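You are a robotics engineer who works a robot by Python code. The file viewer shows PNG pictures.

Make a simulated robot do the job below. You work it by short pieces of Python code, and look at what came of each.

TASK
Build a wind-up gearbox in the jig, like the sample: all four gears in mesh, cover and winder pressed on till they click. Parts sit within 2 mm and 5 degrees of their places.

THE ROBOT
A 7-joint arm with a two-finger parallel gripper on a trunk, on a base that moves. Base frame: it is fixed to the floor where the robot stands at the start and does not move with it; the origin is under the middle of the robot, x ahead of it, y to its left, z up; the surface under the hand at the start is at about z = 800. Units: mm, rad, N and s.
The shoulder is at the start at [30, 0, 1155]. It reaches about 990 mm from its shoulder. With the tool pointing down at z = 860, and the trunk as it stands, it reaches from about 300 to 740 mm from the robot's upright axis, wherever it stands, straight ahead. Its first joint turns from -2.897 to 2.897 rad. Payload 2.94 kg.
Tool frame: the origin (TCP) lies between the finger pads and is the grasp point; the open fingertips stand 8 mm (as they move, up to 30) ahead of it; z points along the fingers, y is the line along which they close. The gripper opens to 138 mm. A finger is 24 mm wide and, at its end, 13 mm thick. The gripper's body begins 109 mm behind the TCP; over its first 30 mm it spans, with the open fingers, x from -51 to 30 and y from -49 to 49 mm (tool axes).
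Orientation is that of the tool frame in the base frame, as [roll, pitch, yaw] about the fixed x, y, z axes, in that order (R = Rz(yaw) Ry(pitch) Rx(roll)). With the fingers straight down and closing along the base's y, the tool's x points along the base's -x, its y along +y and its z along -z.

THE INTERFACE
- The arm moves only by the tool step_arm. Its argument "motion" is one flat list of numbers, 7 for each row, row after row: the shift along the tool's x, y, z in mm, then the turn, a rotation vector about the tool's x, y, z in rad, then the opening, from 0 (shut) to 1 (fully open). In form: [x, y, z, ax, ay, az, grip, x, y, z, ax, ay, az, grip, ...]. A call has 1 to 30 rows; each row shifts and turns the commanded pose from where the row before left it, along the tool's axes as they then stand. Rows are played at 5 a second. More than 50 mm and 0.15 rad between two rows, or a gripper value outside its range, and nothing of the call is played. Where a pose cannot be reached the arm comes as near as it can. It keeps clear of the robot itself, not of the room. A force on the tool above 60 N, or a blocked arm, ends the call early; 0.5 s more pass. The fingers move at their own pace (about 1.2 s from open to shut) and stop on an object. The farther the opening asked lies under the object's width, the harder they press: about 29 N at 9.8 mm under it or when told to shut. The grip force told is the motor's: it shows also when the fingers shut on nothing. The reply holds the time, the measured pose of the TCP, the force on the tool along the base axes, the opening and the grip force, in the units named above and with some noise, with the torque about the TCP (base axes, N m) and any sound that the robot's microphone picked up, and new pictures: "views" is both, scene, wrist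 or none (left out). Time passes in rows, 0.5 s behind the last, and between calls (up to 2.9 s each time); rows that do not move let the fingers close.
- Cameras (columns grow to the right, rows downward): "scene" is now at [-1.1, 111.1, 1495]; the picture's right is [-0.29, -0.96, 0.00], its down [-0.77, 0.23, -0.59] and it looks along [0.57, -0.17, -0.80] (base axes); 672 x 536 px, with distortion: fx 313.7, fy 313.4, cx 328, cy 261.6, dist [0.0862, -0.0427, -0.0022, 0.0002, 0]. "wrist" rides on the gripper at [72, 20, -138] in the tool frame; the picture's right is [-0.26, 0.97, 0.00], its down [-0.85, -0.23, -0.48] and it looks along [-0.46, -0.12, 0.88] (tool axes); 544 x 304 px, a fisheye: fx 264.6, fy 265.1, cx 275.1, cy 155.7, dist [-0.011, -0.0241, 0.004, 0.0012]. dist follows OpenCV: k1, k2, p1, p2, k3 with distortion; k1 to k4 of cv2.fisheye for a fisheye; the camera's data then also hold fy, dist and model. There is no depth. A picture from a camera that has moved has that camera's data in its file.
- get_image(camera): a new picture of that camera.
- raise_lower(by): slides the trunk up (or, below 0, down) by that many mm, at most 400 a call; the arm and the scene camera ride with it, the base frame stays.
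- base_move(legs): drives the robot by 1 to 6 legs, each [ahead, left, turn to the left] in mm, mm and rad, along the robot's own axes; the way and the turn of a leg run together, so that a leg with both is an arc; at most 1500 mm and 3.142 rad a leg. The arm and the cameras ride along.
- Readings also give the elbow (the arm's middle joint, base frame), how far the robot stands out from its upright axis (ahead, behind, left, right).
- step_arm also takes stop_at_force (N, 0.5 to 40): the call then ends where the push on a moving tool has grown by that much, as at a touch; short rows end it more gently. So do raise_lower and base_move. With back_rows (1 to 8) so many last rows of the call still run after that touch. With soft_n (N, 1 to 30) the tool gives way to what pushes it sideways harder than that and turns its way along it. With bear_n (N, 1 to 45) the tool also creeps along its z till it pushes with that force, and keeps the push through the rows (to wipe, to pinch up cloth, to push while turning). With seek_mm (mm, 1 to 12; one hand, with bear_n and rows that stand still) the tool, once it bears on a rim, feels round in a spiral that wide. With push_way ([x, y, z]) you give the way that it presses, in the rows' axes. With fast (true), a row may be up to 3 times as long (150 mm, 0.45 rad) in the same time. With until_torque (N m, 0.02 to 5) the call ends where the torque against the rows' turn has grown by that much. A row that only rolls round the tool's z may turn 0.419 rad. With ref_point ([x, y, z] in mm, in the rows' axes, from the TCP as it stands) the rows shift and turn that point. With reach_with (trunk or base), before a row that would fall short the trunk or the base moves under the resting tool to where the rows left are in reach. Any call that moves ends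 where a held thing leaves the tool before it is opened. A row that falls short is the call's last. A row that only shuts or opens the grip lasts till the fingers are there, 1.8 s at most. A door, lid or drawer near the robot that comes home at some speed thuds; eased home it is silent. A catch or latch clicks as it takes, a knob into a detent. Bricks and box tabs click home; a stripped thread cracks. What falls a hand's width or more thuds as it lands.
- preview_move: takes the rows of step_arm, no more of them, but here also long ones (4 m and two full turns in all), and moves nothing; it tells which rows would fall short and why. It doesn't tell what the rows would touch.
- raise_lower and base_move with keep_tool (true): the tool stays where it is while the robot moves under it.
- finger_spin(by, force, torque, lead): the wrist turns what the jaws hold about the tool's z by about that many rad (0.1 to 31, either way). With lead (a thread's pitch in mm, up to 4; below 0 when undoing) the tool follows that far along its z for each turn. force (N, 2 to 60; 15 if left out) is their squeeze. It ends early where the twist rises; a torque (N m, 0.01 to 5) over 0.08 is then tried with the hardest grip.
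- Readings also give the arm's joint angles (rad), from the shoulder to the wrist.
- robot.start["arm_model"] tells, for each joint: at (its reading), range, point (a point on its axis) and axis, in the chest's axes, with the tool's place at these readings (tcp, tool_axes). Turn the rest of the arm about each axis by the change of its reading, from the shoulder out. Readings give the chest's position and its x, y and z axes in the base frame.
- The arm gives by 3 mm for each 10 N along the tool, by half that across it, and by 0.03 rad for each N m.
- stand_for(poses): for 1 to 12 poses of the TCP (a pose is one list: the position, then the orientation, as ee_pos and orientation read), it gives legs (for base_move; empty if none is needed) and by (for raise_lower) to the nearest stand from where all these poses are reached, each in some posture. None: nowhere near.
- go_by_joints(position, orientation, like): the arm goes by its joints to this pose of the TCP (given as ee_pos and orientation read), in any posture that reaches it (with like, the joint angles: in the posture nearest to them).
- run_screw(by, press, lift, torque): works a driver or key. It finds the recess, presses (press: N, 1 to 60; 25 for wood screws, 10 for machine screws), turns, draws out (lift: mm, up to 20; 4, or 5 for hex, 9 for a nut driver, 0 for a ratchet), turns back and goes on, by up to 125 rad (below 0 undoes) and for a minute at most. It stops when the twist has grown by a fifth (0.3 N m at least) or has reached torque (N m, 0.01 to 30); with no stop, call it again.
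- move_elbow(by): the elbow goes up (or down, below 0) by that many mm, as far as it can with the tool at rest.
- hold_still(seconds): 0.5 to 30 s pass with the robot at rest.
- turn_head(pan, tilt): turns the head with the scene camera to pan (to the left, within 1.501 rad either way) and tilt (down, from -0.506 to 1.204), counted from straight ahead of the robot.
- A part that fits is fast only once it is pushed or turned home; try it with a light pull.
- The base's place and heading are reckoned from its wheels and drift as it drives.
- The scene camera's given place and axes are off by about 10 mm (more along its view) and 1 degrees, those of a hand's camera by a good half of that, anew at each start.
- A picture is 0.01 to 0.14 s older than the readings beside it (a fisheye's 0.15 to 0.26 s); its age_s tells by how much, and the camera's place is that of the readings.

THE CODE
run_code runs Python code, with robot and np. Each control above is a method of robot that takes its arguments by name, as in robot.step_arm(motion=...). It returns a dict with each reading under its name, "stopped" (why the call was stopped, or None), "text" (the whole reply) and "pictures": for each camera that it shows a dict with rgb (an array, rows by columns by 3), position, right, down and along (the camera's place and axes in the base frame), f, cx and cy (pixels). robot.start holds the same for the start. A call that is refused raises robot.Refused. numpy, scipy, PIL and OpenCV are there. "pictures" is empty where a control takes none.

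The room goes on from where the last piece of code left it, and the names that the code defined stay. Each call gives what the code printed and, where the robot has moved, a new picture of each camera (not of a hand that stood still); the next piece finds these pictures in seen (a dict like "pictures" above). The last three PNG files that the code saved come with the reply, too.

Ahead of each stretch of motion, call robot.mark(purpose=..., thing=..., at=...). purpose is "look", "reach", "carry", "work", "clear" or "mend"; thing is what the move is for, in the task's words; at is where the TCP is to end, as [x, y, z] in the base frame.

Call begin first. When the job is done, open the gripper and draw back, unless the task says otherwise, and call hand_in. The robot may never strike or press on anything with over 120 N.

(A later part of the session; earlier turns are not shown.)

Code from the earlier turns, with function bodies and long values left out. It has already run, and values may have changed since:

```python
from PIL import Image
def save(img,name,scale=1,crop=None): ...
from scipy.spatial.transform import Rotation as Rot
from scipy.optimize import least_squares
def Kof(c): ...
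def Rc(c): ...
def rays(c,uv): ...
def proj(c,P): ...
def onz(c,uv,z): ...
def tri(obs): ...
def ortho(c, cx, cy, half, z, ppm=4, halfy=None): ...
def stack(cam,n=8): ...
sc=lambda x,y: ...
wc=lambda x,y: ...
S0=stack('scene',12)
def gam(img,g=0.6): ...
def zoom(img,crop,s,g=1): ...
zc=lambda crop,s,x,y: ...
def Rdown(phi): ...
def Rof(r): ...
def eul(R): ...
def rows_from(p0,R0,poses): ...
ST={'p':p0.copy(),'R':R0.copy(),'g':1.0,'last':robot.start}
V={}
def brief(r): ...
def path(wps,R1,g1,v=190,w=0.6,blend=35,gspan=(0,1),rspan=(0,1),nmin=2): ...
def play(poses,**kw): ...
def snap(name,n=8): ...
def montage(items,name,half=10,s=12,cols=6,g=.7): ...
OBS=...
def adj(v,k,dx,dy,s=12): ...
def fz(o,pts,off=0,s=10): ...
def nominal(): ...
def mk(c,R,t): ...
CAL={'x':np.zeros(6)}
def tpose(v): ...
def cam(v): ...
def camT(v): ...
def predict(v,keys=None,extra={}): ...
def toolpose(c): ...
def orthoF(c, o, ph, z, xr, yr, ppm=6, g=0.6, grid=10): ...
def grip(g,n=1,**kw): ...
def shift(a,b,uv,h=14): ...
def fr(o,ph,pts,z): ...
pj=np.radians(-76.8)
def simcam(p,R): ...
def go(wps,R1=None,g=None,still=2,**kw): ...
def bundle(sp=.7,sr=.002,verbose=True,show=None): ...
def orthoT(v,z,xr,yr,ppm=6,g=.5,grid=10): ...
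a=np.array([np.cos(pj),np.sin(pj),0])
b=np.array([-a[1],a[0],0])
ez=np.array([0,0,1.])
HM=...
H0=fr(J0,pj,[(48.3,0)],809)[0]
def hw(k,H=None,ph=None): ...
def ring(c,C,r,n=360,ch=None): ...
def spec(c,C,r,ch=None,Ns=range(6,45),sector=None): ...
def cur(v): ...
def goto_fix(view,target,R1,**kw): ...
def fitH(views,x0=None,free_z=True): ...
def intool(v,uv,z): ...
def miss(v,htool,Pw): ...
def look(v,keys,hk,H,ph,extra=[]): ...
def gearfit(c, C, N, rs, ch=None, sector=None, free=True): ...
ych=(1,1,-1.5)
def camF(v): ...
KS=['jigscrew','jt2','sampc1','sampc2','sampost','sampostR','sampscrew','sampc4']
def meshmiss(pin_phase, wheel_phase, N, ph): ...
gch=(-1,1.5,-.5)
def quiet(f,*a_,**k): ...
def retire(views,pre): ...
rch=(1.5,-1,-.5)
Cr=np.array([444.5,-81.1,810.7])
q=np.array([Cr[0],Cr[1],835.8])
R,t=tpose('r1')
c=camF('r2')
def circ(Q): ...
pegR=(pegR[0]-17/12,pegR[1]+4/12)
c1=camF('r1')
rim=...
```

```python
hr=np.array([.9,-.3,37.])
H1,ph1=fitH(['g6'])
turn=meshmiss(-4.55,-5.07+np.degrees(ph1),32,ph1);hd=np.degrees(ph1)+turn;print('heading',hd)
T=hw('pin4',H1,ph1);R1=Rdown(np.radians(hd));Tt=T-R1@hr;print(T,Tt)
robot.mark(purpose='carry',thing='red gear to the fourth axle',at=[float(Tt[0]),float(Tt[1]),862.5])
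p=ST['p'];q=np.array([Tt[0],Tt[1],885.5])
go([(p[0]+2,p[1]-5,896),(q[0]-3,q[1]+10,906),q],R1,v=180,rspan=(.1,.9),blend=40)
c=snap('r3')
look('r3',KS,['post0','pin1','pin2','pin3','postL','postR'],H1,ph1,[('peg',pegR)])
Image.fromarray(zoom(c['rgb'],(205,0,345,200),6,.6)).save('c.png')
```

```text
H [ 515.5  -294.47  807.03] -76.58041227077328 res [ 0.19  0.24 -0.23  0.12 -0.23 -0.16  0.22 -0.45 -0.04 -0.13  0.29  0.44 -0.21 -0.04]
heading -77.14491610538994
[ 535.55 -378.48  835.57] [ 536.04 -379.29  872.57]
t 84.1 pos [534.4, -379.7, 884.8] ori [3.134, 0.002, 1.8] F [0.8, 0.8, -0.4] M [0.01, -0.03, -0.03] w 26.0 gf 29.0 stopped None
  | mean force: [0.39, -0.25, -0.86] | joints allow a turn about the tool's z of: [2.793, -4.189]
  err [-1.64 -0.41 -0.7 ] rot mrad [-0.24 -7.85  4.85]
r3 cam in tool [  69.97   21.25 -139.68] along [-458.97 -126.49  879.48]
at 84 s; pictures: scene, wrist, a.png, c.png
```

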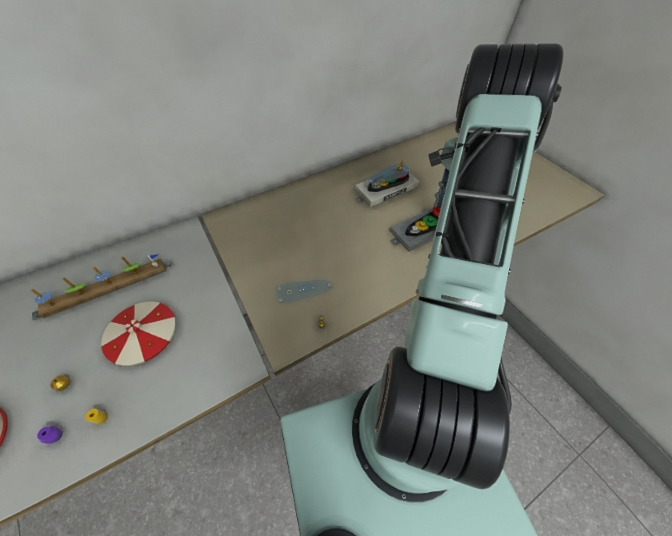

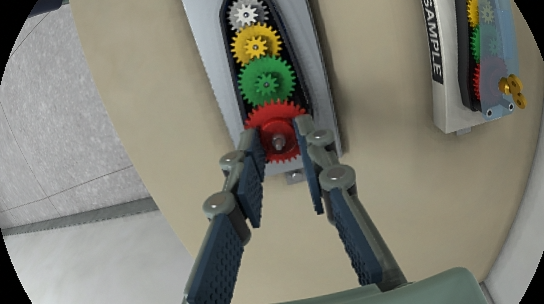

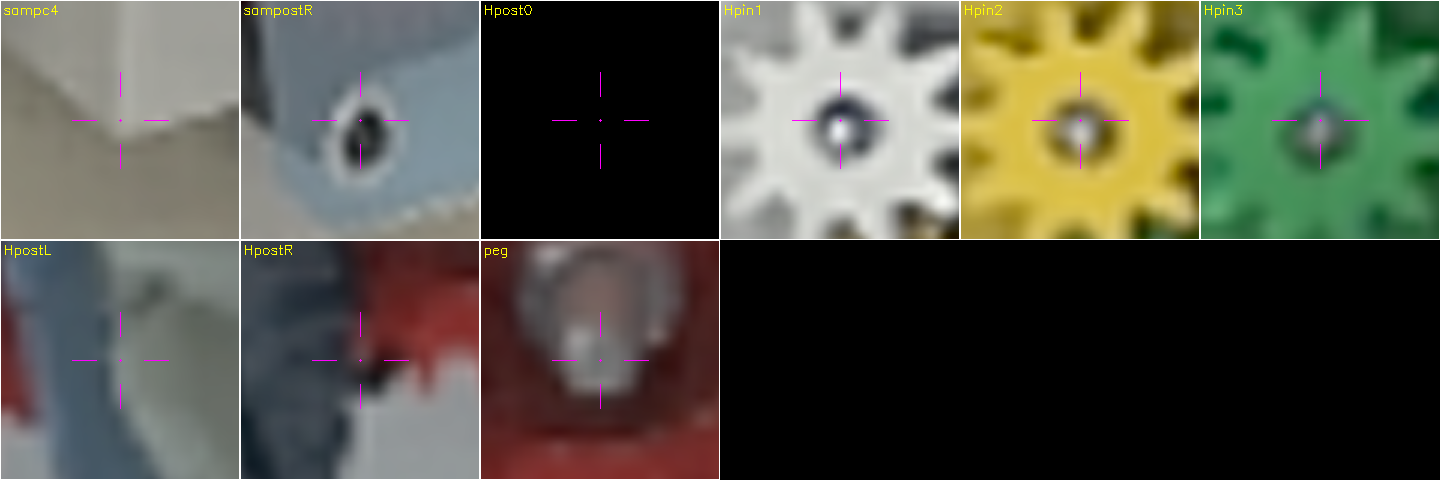

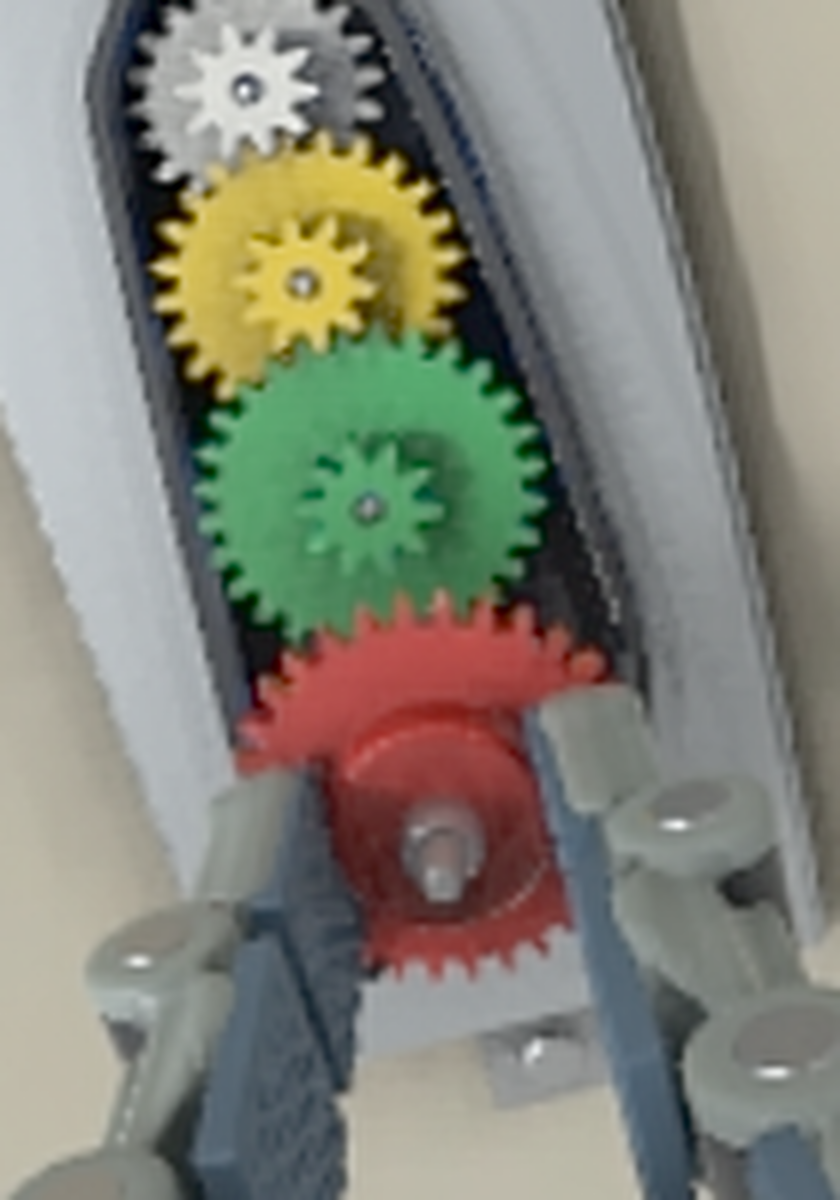

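```python
for k in ['Hpost0','HpostL','HpostR']: OBS['r3'].pop(k)
for k,d_ in {'sampc4':(6,22),'sampostR':(4,17),'Hpin1':(4,9),'Hpin2':(2,11),'Hpin3':(-1,11)}.items(): adj('r3',k,*d_)
bundle(verbose=False);print(CAL['dv']['r3'])
def fitH(views,z=808.1,sz=.5):
    def res(x):
        o=[]
        for v in views:
            for k in HM:
                if 'H'+k in OBS[v]: o+=list(proj(cam(v),hw(k,x[:3],x[3]))-OBS[v]['H'+k])
        return np.r_[o,.3*(x[2]-z)/sz]
    s=least_squares(res,np.r_[H0,pj]);print('H',s.x[:3],np.degrees(s.x[3]),'res',s.fun);return s.x[:3],s.x[3]
for v in ['g6','r3']:
    c=cam(v);Q=[onz(c,OBS[v]['Hpin%d'%i],820.5+4*i) for i in (1,2,3)]
    print(v,Q,[np.linalg.norm((Q[i+1]-Q[i])[:2]) for i in (0,1)],np.degrees(np.arctan2(*(Q[2]-Q[0])[1::-1])))
    Wc=[gearfit(c,Q[i]-8*ez,N,rs,ch=ch)[0] for i,N,rs,ch in [(1,24,(17,18,18.5),ych),(2,28,(20,21,21.5),gch)]];print(Wc,np.linalg.norm(Wc[1]-Wc[0]))
H1,ph1=fitH(['g6','r3']);Hr,phr=fitH(['r3'])
d=miss('r3',hr,hw('pin4',H1,ph1));miss('r3',hr,hw('pin4',Hr,phr))
c=cam('r3');C3=onz(c,OBS['r3']['Hpin3'],832.5)
fp=gearfit(c,C3,10,(6.5,7.5,8),free=False);R,t=tpose('r3');Cw_=t+R@(hr-[0,0,4])
fw=gearfit(c,Cw_,32,(23,24,24.5),ch=rch,sector=(ph1+np.pi,.9),free=False);print(fp,fw,'turn',meshmiss(fp[2],fw[2],32,ph1))
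print(gearfit(camF('r3'),[0,0,-33],32,(23,24,24.5),ch=rch))
```

```text
[-0.17  0.76 -0.5   0.5   0.74  0.57]
g6 [array([ 515.71, -294.38,  824.5 ]), array([ 521.63, -319.42,  828.5 ]), array([ 527.97, -347.67,  832.5 ])] [np.float64(25.735533094582507), np.float64(28.945290257438042)] -77.03986678479771
[array([ 521.55, -319.39]), array([ 528.04, -347.59])] 28.937175052171206
r3 [array([ 515.64, -294.37,  824.5 ]), array([ 521.43, -319.21,  828.5 ]), array([ 527.97, -347.15,  832.5 ])] [np.float64(25.50290636170429), np.float64(28.69368815297822)] -76.85557473095875
[array([ 521.49, -319.35]), array([ 528.01, -347.39])] 28.78805307762228
H [ 515.46 -294.41  807.63] -76.60012682142087 res [ 0.12 -0.08 -0.28 -0.11 -0.27 -0.31  0.19 -0.51 -0.06 -0.1   0.31  0.54 -0.28  0.06 -0.11  0.1   0.07  0.14  0.33  0.34 -0.28]
H [ 515.54 -294.2   807.87] -76.88024963650224 res [-0.05 -0.18 -0.02 -0.06  0.07  0.24 -0.14]
missing (world) [  0.47   0.3  -11.81] along/left -0.1843475197524692 0.5253366060328232
missing (world) [  0.14   0.41 -11.57] along/left -0.3673182059003205 0.22842406301474333
(array([ 527.97, -347.15]), np.float64(9.1), np.float64(-3.83)) (array([ 534.98, -378.73]), np.float64(18.9), np.float64(-3.51)) turn -0.2057914531148839
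(array([-1.48, -0.19]), np.float64(8.7), np.float64(-5.09))
at 84 s; pictures: none, as the robot has not moved
```

```python
HM['pin2'][0]=25.6;HM['pin3'][0]=54.4;HM['pin4'][0]=86.1
robot.mark(purpose='work',thing='slide the red gear into mesh',at=[float(Tt[0]),float(Tt[1]),862.5])
q=ST['p']-.35*a+.35*b
ps=[(q-z*ez,ST['R'],ST['g']) for z in (1.5,4,6.5,9,11,12.5,14,15.5,17,19,21,23,24.5,26,27.5,29)]
r=play(ps,stop_at_force=7)
c=snap('r4')
Image.fromarray(zoom(c['rgb'],(205,0,345,200),6,.6)).save('c.png')
```

```text
t 87.5 pos [535.2, -379.2, 865.4] ori [3.134, 0.002, 1.8] F [0.7, 1.5, 1.0] M [-0.01, -0.03, 0.0] w 26.0 gf 28.9 stopped stopped in row 15: the force on the tool changed by as much as was asked; the commanded pose now lies on the row's line, as far along as the tool got
  | joints allow a turn about the tool's z of: [2.793, -4.189] | stopped in row 15: the force on the tool changed by as much as was asked; the commanded pose now lies on the row's line, as far along as the tool got
  err [-1.1  -0.33  8.9 ] rot mrad [-0.24 -7.85  4.85]
r4 cam in tool [  70.7    20.78 -137.19] along [-457.61 -125.26  880.29]
at 88 s; pictures: scene, wrist, c.png
```

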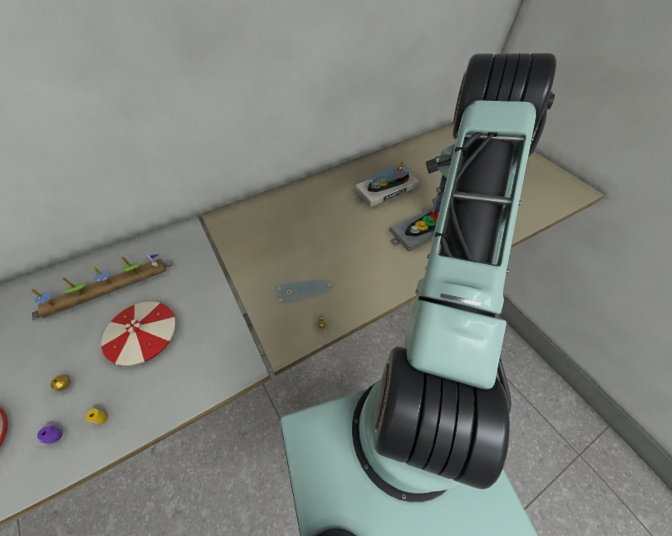

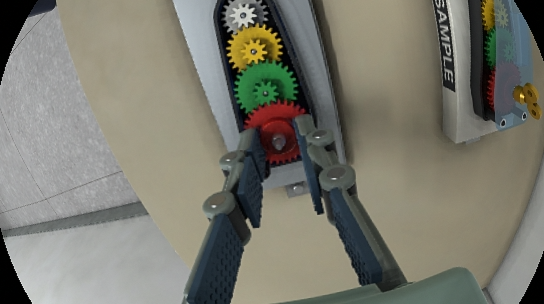

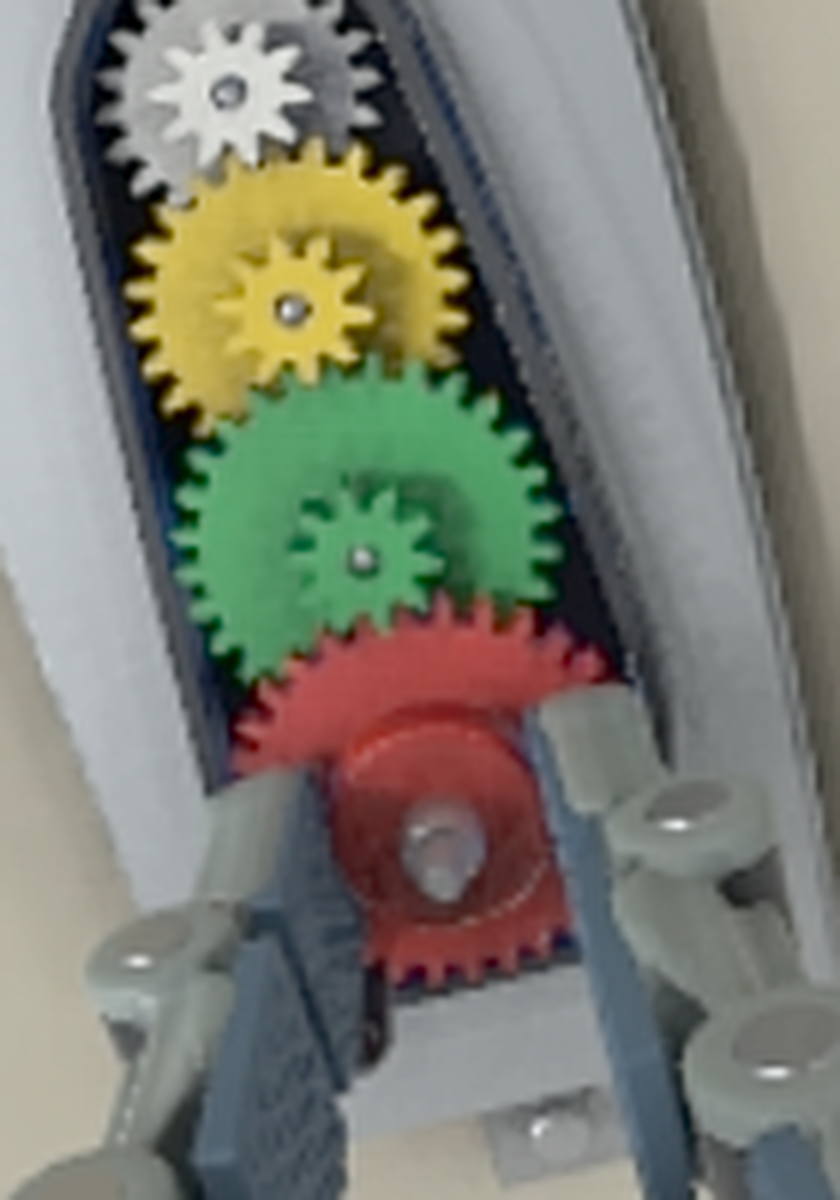

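```python
look('r4',KS,['pin1','pin2','pin3'],H1,ph1,[('peg',pegR)])
print(cur('r4'))
```

```text
[ 536.   -379.42  864.77]
at 88 s; pictures: a.png
```

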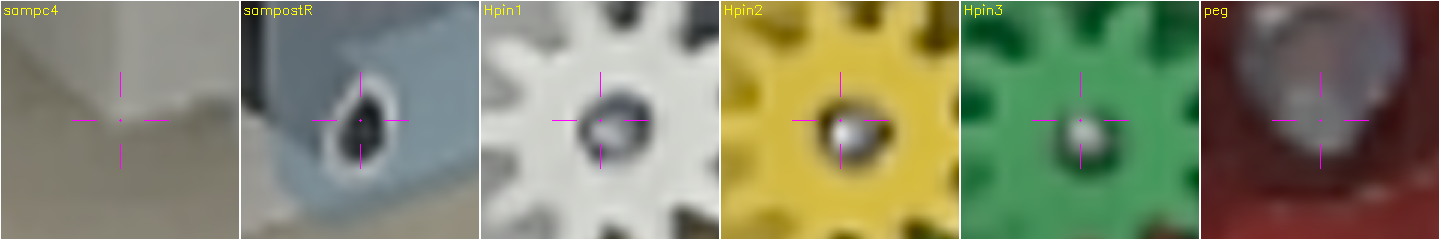

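```python
robot.mark(purpose='clear',thing='red gear',at=[float(x) for x in ST['p']+[-4,20,36]])
p=ST['p'];R=ST['R']
play([(p+.3*ez,R,.22),(p+.6*ez,R,.27),(p+2*ez,R,.3),(p+9*ez,R,.32),(p+21*ez,R,.34),(p+32*ez-6*a,R,.36),(p+37*ez-20*a,R,.38),(p+38*ez-30*a,R,.38),(p+38*ez-30*a,R,.38),(p+38*ez-30*a,R,.38)])
c=snap('r5')
HM['peg']=np.array([86.1,0,40.5])
look('r5',KS,['post0','pin1','pin2','pin3','peg','postL','postR'],H1,ph1)
Image.fromarray(zoom(c['rgb'],(215,10,345,210),6,.6)).save('c.png')
```

```text
t 90.1 pos [530.2, -349.1, 901.7] ori [3.141, 0.003, 1.796] F [0.1, -0.2, -0.5] M [-0.02, 0.01, -0.02] w 52.2 gf 0.0 stopped None
  | mean force: [0.26, 0.21, 0.35] | joints allow a turn about the tool's z of: [2.793, -4.189]
  err [ 1.85  0.89 -1.7 ] rot mrad [-2.79 -1.25  0.84]
r5 cam in tool [  71.1    18.83 -138.7 ] along [-457.44 -122.03  880.9 ]
at 90 s; pictures: scene, wrist, a.png, c.png
```

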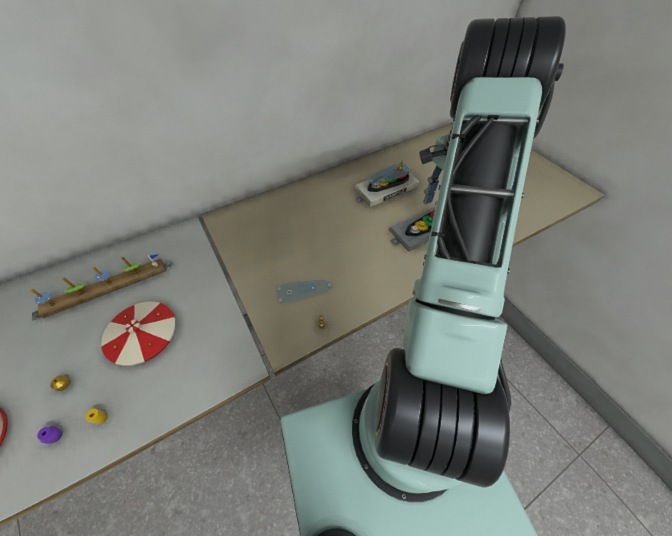

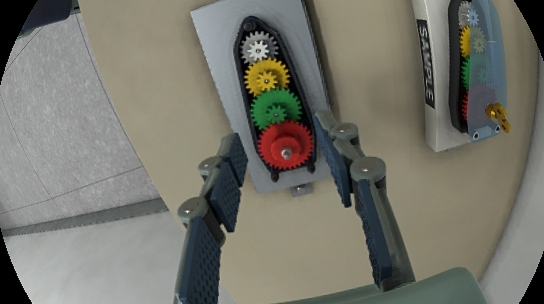

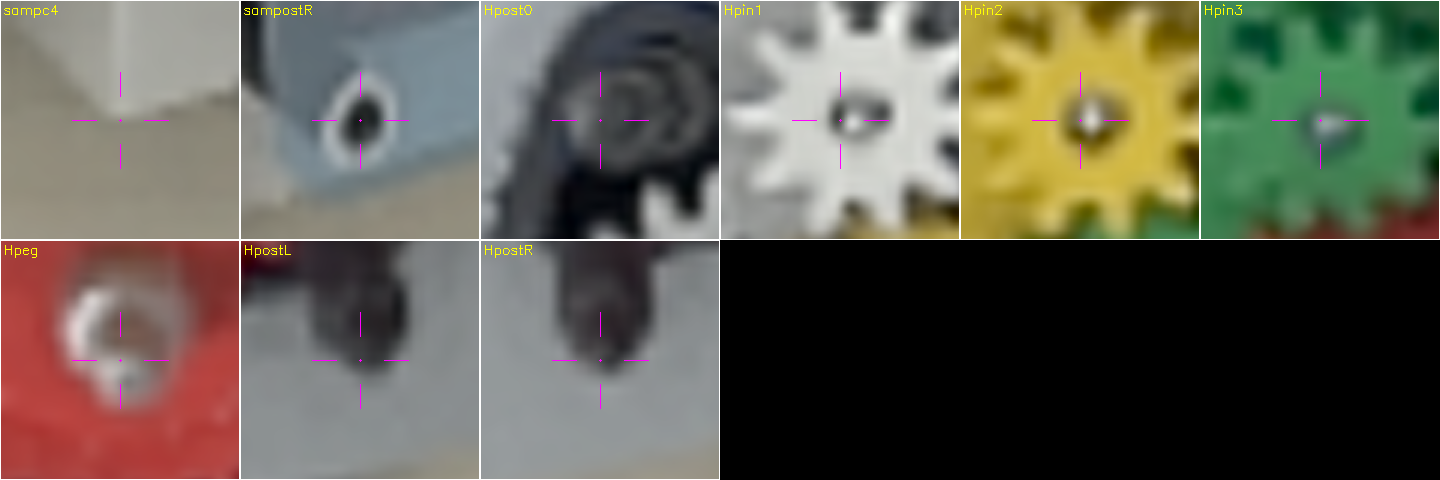

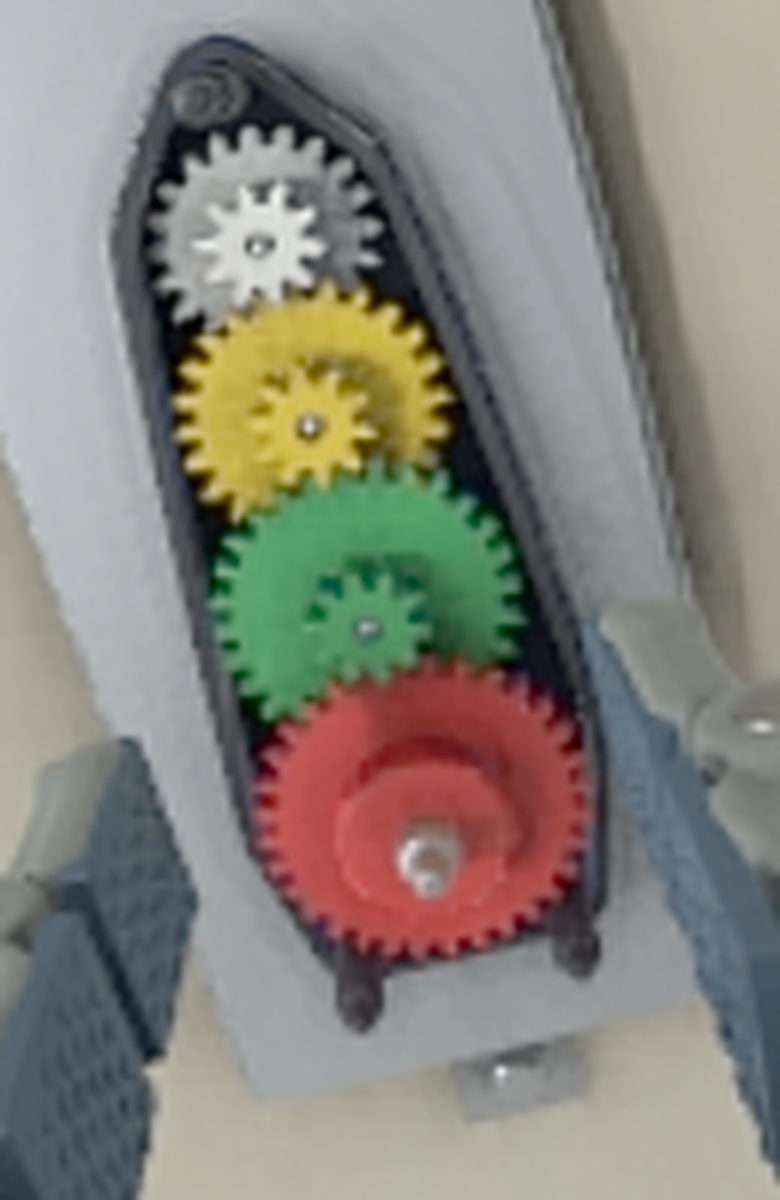

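```python
for k,d_ in {'sampc4':(-2,2),'sampostR':(1,0),'Hpost0':(10,-2),'Hpin1':(18,-4),'Hpin2':(13,0),'Hpin3':(13,6),'HpostL':(10,2),'HpostR':(8,0),'Hpeg':(8,22)}.items(): adj('r5',k,*d_)
peg5=OBS['r5'].pop('Hpeg')
retire(['g6','r3'],'B');OBS.pop('r4')
OBS['r5']['sampostL']=(492.7,131.5)
montage([('L',V['r5'],OBS['r5']['sampostL'])],'a.png',cols=1);OBS['r5'].pop('sampostL')
bundle(verbose=False);H1,ph1=fitH(['r5'])
c=cam('r5');a1=np.array([np.cos(ph1),np.sin(ph1),0]);b1=np.array([-a1[1],a1[0],0])
for pn,N,rs,ch,zs in [('pin2',24,(17,18,18.5),ych,(819,823)),('pin3',28,(20,21,21.5),gch,(823,827)),('pin4',32,(23,24,24.5),rch,(827,831))]:
    for z in zs:
        Cc=hw(pn,H1,ph1);Cc[2]=z;f=gearfit(c,Cc,N,rs,ch=ch);e=np.r_[f[0],z]-H1;print(pn,z,e@a1,e@b1,f[1:])
for z in (848,850,852):
    e=onz(c,peg5,z)-H1;print('peg',z,e@a1,e@b1)
Image.fromarray(np.vstack([zoom(V[v]['rgb'],cr,8,.7) for v,cr in [('j2',(470,60,544,180))]]+[])).save('b.png')
Image.fromarray(np.hstack([zoom(V['w5']['rgb'],(455,120,535,220),8,.7),zoom(V['r3']['rgb'],(455,35,535,135),8,.7)])).save('c.png')
```

```text
H [ 516.43 -294.3   808.04] -76.69842846906363 res [ 0.39 -0.04 -0.42  0.23 -0.05 -0.01 -0.11 -0.42  0.04  0.08  0.12  0.21 -0.03]
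pin2 819 25.855458541595972 0.1334542422068795 (np.float64(21.1), np.float64(5.55))
pin2 823 25.048440073709024 0.4578324049882615 (np.float64(20.8), np.float64(5.55))
pin3 823 54.92587813806691 -0.2553959668952671 (np.float64(4.1), np.float64(-5.6))
pin3 827 53.548045959456964 0.1320036815131763 (np.float64(4.2), np.float64(-5.55))
pin4 827 87.52772991560018 -0.4413009849800632 (np.float64(6.7), np.float64(-2.92))
pin4 831 85.52918197070703 -0.0715630886761343 (np.float64(7.1), np.float64(-2.93))
peg 848 87.86384963975718 -0.666765886912143
peg 850 86.73956314266516 -0.4644695990460646
peg 852 85.6152766455732 -0.2621733111799992
at 90 s; pictures: a.png, b.png, c.png
```

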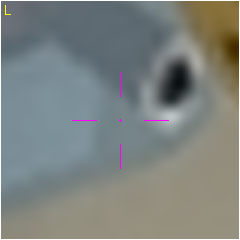

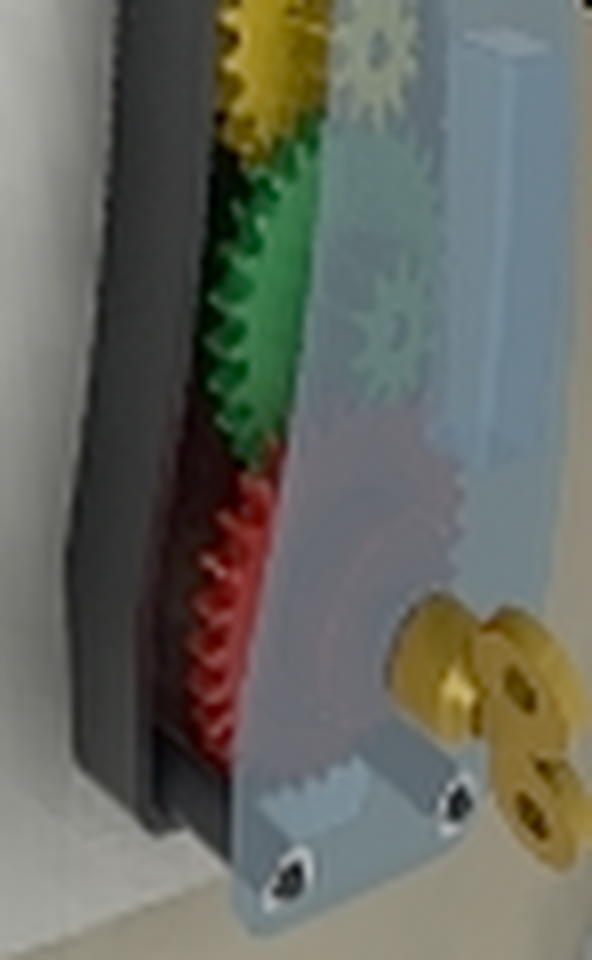

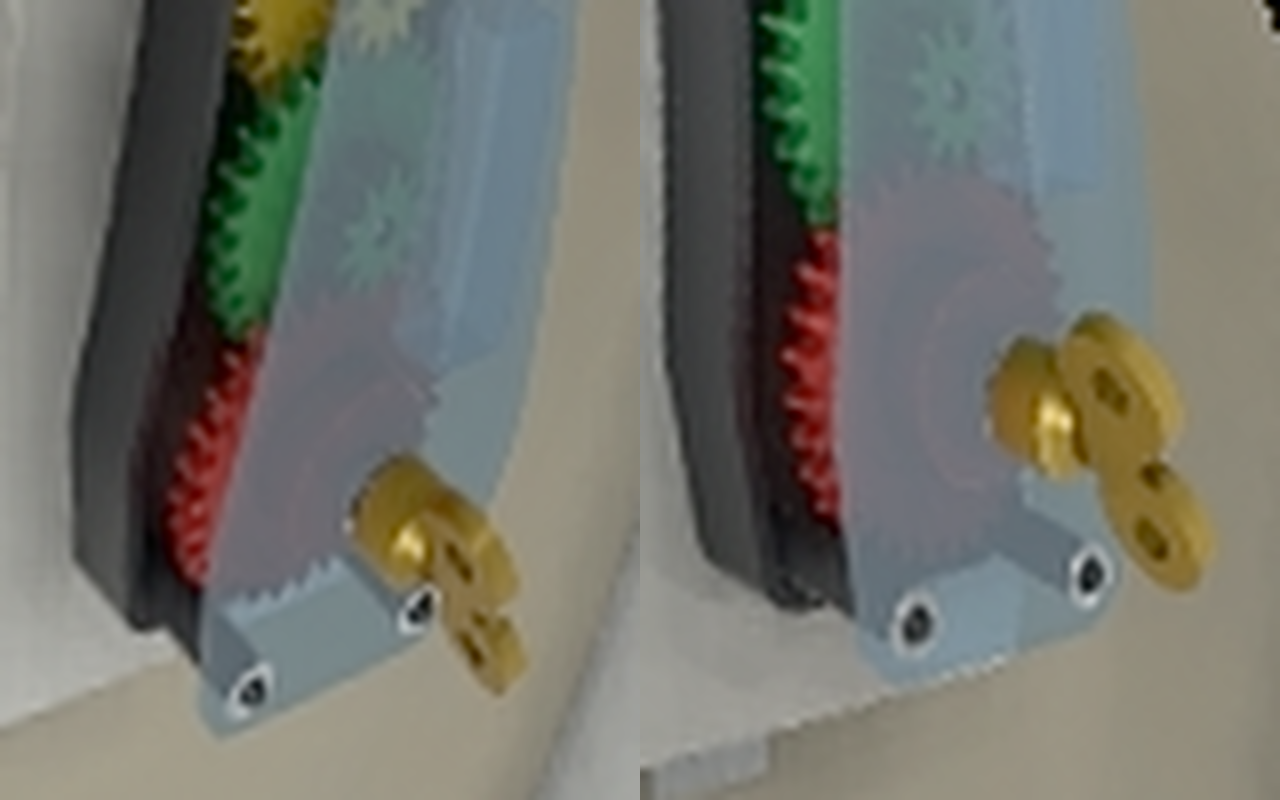

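```python
P=CAL['P'];cs=(P['cov3']+P['cov4'])/2;dcv=cs-P['cov1'];phc=np.arctan2(dcv[1],dcv[0]);print(np.degrees(phc),np.linalg.norm(dcv[:2]),np.linalg.norm(P['cov3']-P['cov4']),np.linalg.norm((P['cov2']-P['cov1'])[:2]))
Image.fromarray(np.vstack([orthoF(cam(v),P['cov1'],phc,801.8,(-12,145),(-35,35),6,.9) for v in ['0','y1','y2']])).save('a.png')
Image.fromarray(np.vstack([orthoF(cam(v),P['cov1'],phc,812,(-12,145),(-35,35),6,.9) for v in ['0','y1','y2']])).save('b.png')
# winder: from y1 and the scene camera
cy=cam('y1');oz=(0,60)
print('base',onz(cy,zc(oz,20,450,390),801),'holes',[onz(cy,zc(oz,20,*q),z) for q in [(207,355),(330,575)] for z in (812,816,820)])
Image.fromarray(zoom(S0['rgb'],(308,305,336,338),25,.8)).save('c.png')
```

```text
85.58299856309128 131.82081742814015 34.35918899723104 107.2671184566977
base [312.67  44.79 801.  ] holes [array([296.26,  42.5 , 812.  ]), array([301.08,  46.58, 816.  ]), array([305.9 ,  50.66, 820.  ]), array([314.87,  37.24, 812.  ]), array([319.3 ,  41.43, 816.  ]), array([323.74,  45.61, 820.  ])]
at 90 s; pictures: a.png, b.png, c.png
```

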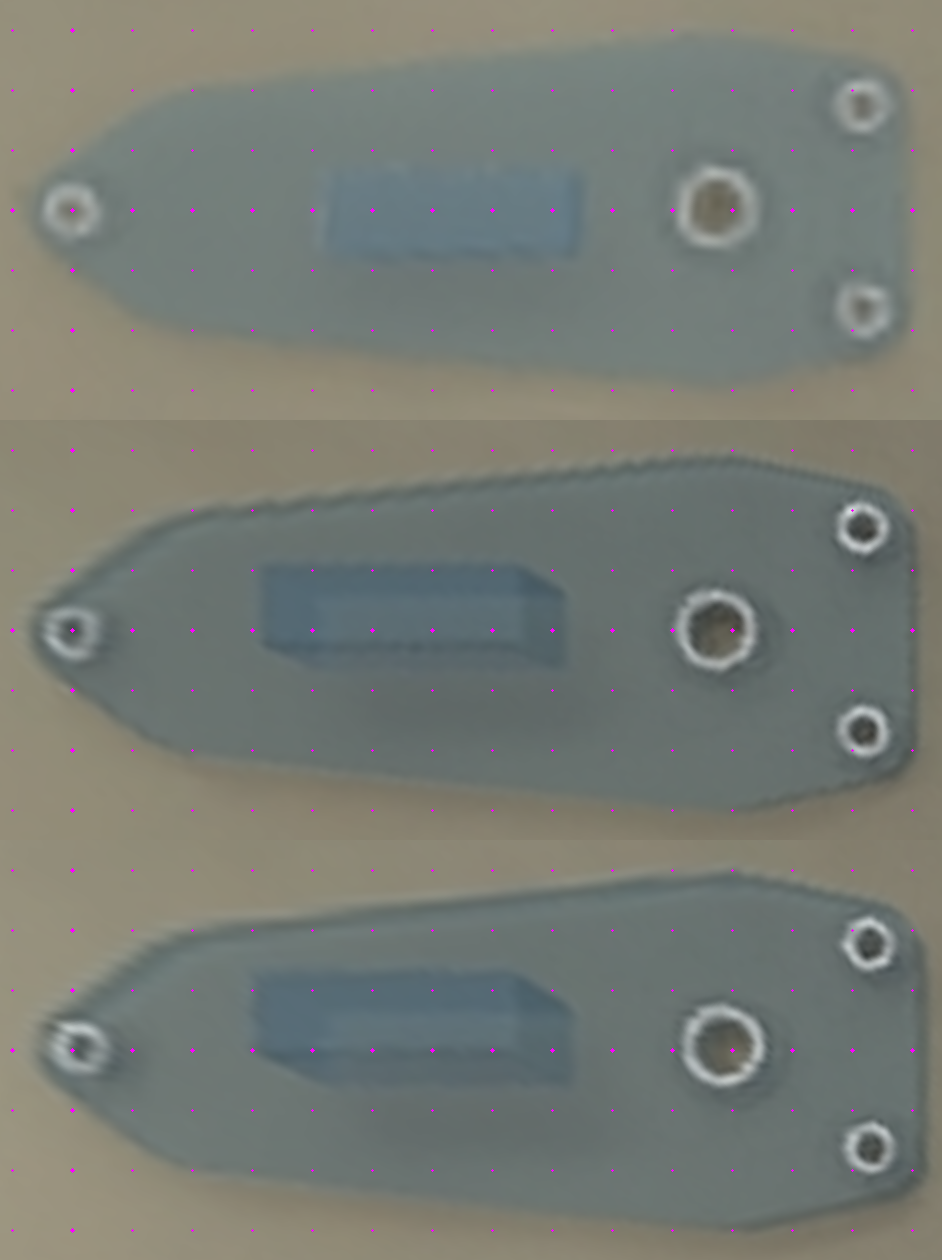

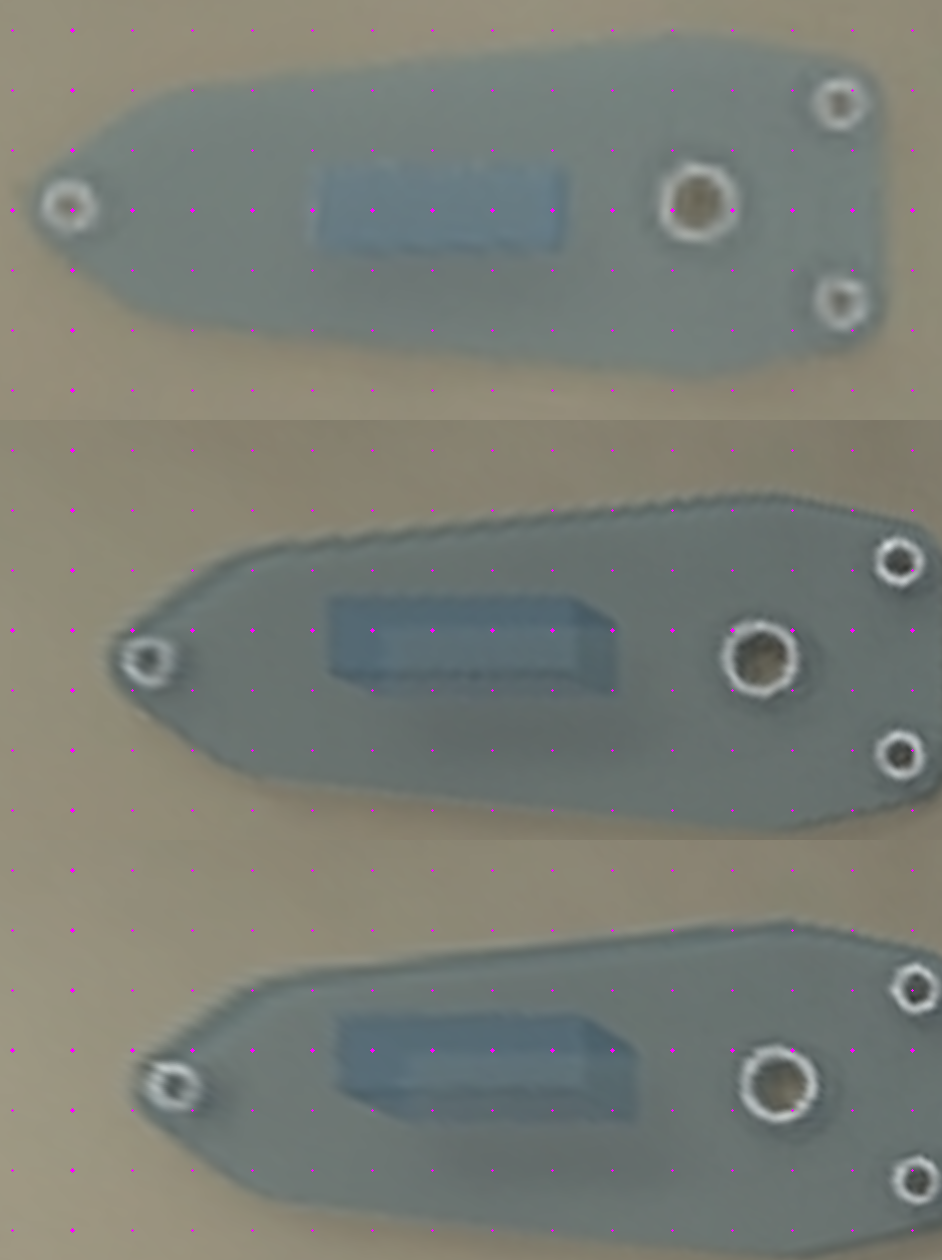

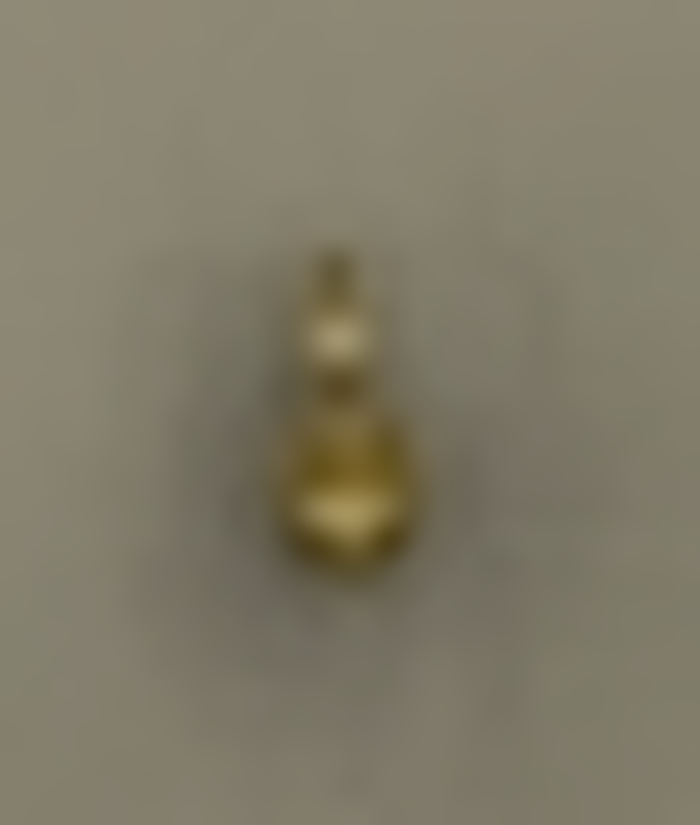

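```python
ST['p']=cur('r5').copy()
Gc=fr(P['cov1'],phc,[(66,0)],833.8)[0];print(Gc)
R1=Rdown(phc)
ps=path([(440,-30,905),Gc+[0,0,26]],R1,0.22,v=190,w=.72,blend=90,rspan=(0,1))
print(len(ps),robot.preview_move(motion=rows_from(ST['p'],ST['R'],ps))['text'])
```

```text
[419.83  59.61 833.8 ]
26 every row is in reach
at 90 s; pictures: scene, wrist
```

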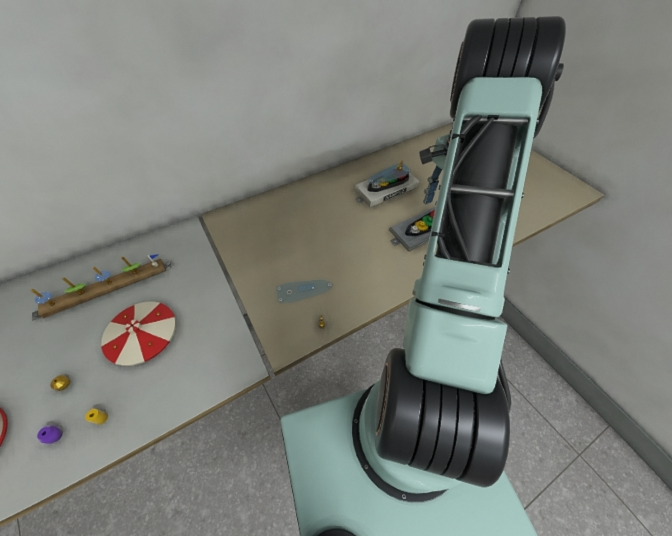

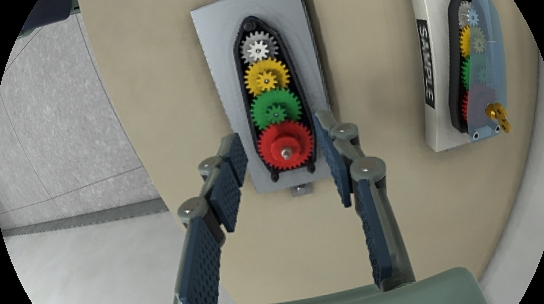

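```python
robot.mark(purpose='reach',thing='cover',at=[float(x) for x in Gc])
play(ps+[ps[-1]]*2)
c=snap('c1');save(c['rgb'],'b.png',3)
predict('c1',['cov1','cov2','cov3','cov4'])
montage([(k,V['c1'],u) for k,u in OBS['c1'].items()],'a.png',half=12,s=12)
```

```text
t 95.8 pos [418.8, 58.6, 858.9] ori [-3.134, 0.002, -1.648] F [0.5, 0.0, -0.5] M [0.0, -0.02, -0.01] w 30.5 gf 0.1 stopped None
  | mean force: [0.15, -0.76, -0.3] | joints allow a turn about the tool's z of: [5.411, -2.618]
  err [-1.03 -1.01 -0.9 ] rot mrad [ 1.41 -7.72 -0.12]
c1 cam in tool [  74.16   19.86 -139.6 ] along [-458.21 -124.24  880.09]
at 96 s; pictures: scene, wrist, b.png, a.png
```

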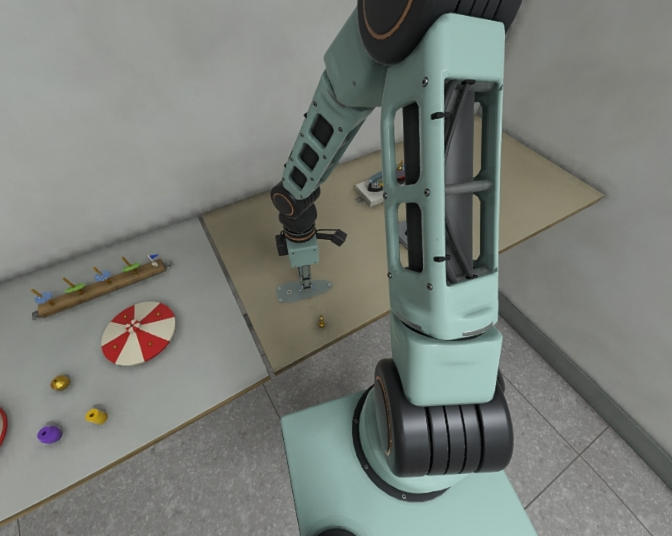

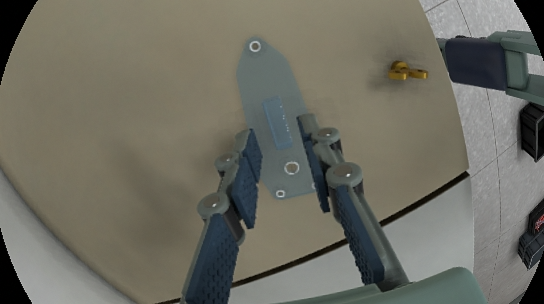

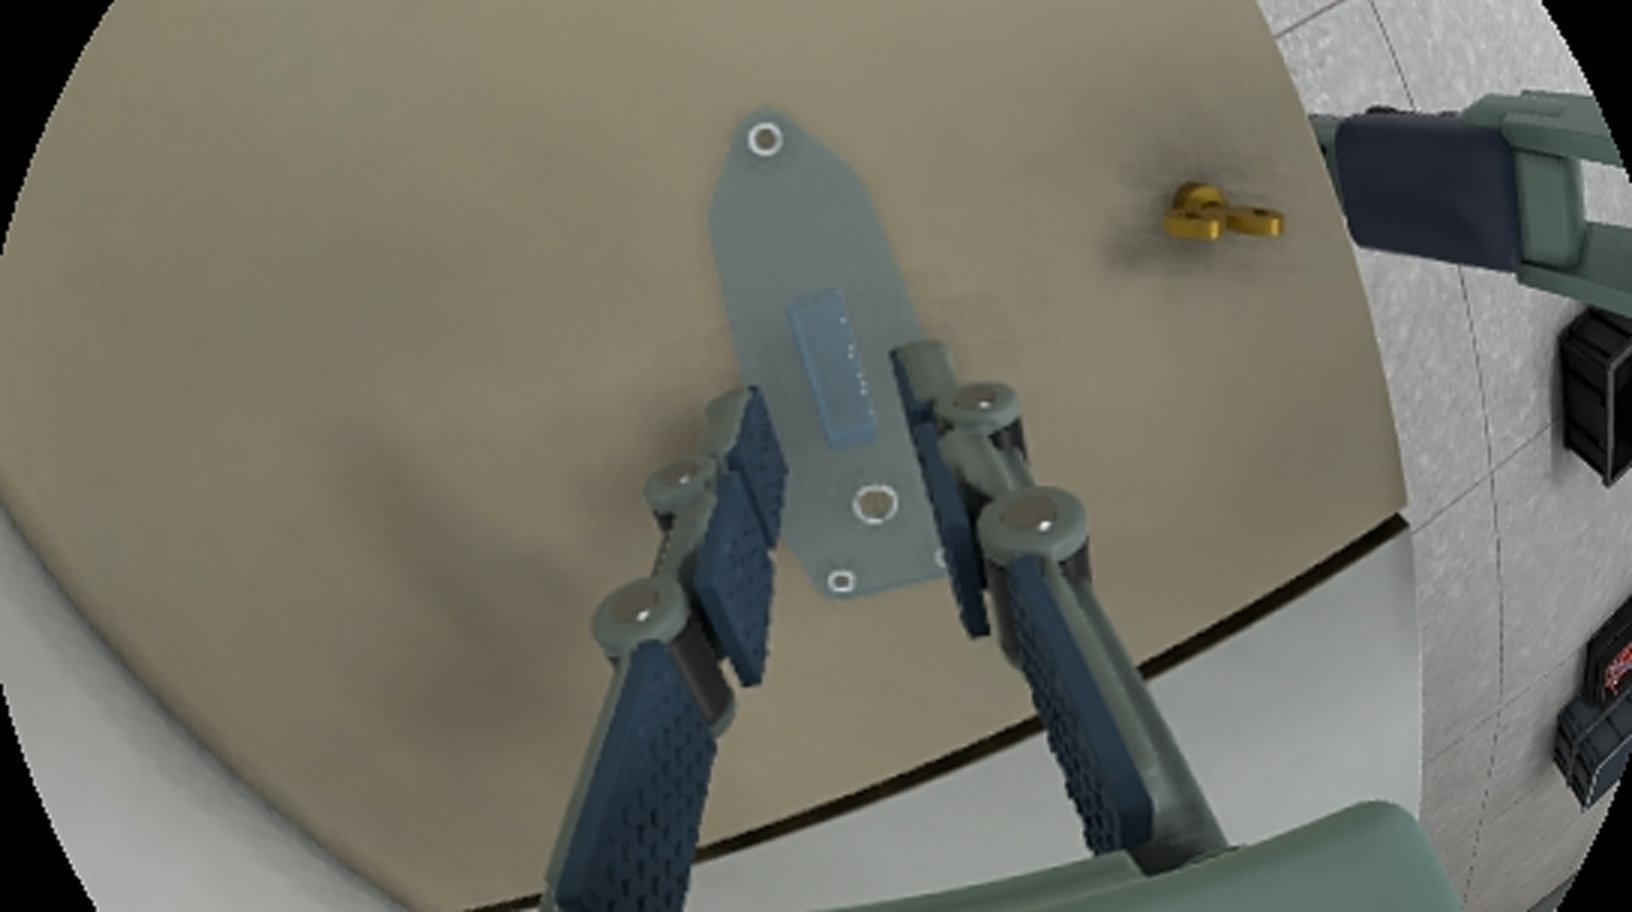

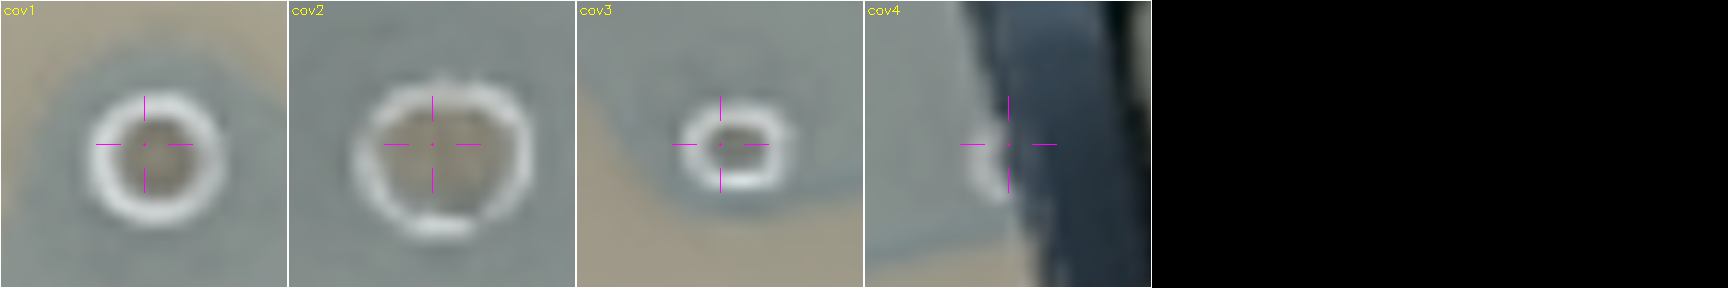

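```python
OBS['c1'].pop('cov4')
for k,d_ in {'cov1':(13,14),'cov2':(12,12),'cov3':(16,2)}.items(): adj('c1',k,*d_)
adj('y1','cov2',-4,-1);adj('y1','cov3',-1,-2);adj('y1','cov4',-1,-1);adj('0','cov2',1,-2);adj('0','cov3',-2,-3);adj('0','cov4',2,-1)
bundle(verbose=False);P=CAL['P'];print(CAL['x'],CAL['dv']['c1'],{k:P[k] for k in ['cov1','cov2','cov3','cov4']})
cs=(P['cov3']+P['cov4'])/2;dcv=cs-P['cov1'];phc=np.arctan2(dcv[1],dcv[0]);print(np.degrees(phc),np.linalg.norm(dcv[:2]))
Gc=fr(P['cov1'],phc,[(66,0)],833.6)[0]
Rl=Rot.from_rotvec([0,.004,0]).as_matrix()@Rdown(phc)
goto_fix('c1',Gc,Rl,g=0.17,v=55,still=0)
grip(0.0,2)
c=snap('c2');save(c['rgb'],'b.png',3)
predict('c2',['cov1','cov2','cov3'])
montage([(k,V['c2'],u) for k,u in OBS['c2'].items()],'a.png',half=12,s=12,cols=3)
Image.fromarray(np.hstack([zoom(V['c1']['rgb'],(380,50,440,95),11,.7),zoom(V['c2']['rgb'],(395,50,455,95),11,.7)])).save('c.png')
```

```text
[  5.23  -1.56  -1.    -3.21 -14.49   7.15] [ 0.29 -0.46  0.02 -0.18 -0.14 -0.08] {'cov1': array([414.58,  -5.89, 801.86]), 'cov2': array([422.48, 101.1 , 802.22]), 'cov3': array([441.37, 124.37, 802.25]), 'cov4': array([407.48, 126.69, 802.21])}
85.7161272296678 131.7815070361894
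t 97.4 pos [417.9, 61.3, 832.8] ori [3.14, 0.004, -1.649] F [0.4, 0.8, 0.1] M [-0.01, 0.02, 0.02] w 23.6 gf 0.1 stopped None
  | joints allow a turn about the tool's z of: [5.411, -2.618]
  err [-2.8  -1.35 -1.1 ] rot mrad [ 4.1  -2.72 -3.44]
t 98.4 pos [417.9, 61.3, 832.7] ori [3.14, 0.004, -1.649] F [-0.6, 0.3, 0.1] M [-0.02, -0.01, -0.01] w 13.8 gf 29.3 stopped None
  | mean force: [0.05, -0.12, 0.05] | joints allow a turn about the tool's z of: [5.411, -2.618]
  err [-2.8  -1.35 -1.2 ] rot mrad [ 4.1  -2.72 -3.44]
c2 cam in tool [  74.04   17.65 -138.57] along [-460.41 -123.13  879.15]
at 98 s; pictures: scene, wrist, b.png, a.png, c.png
```

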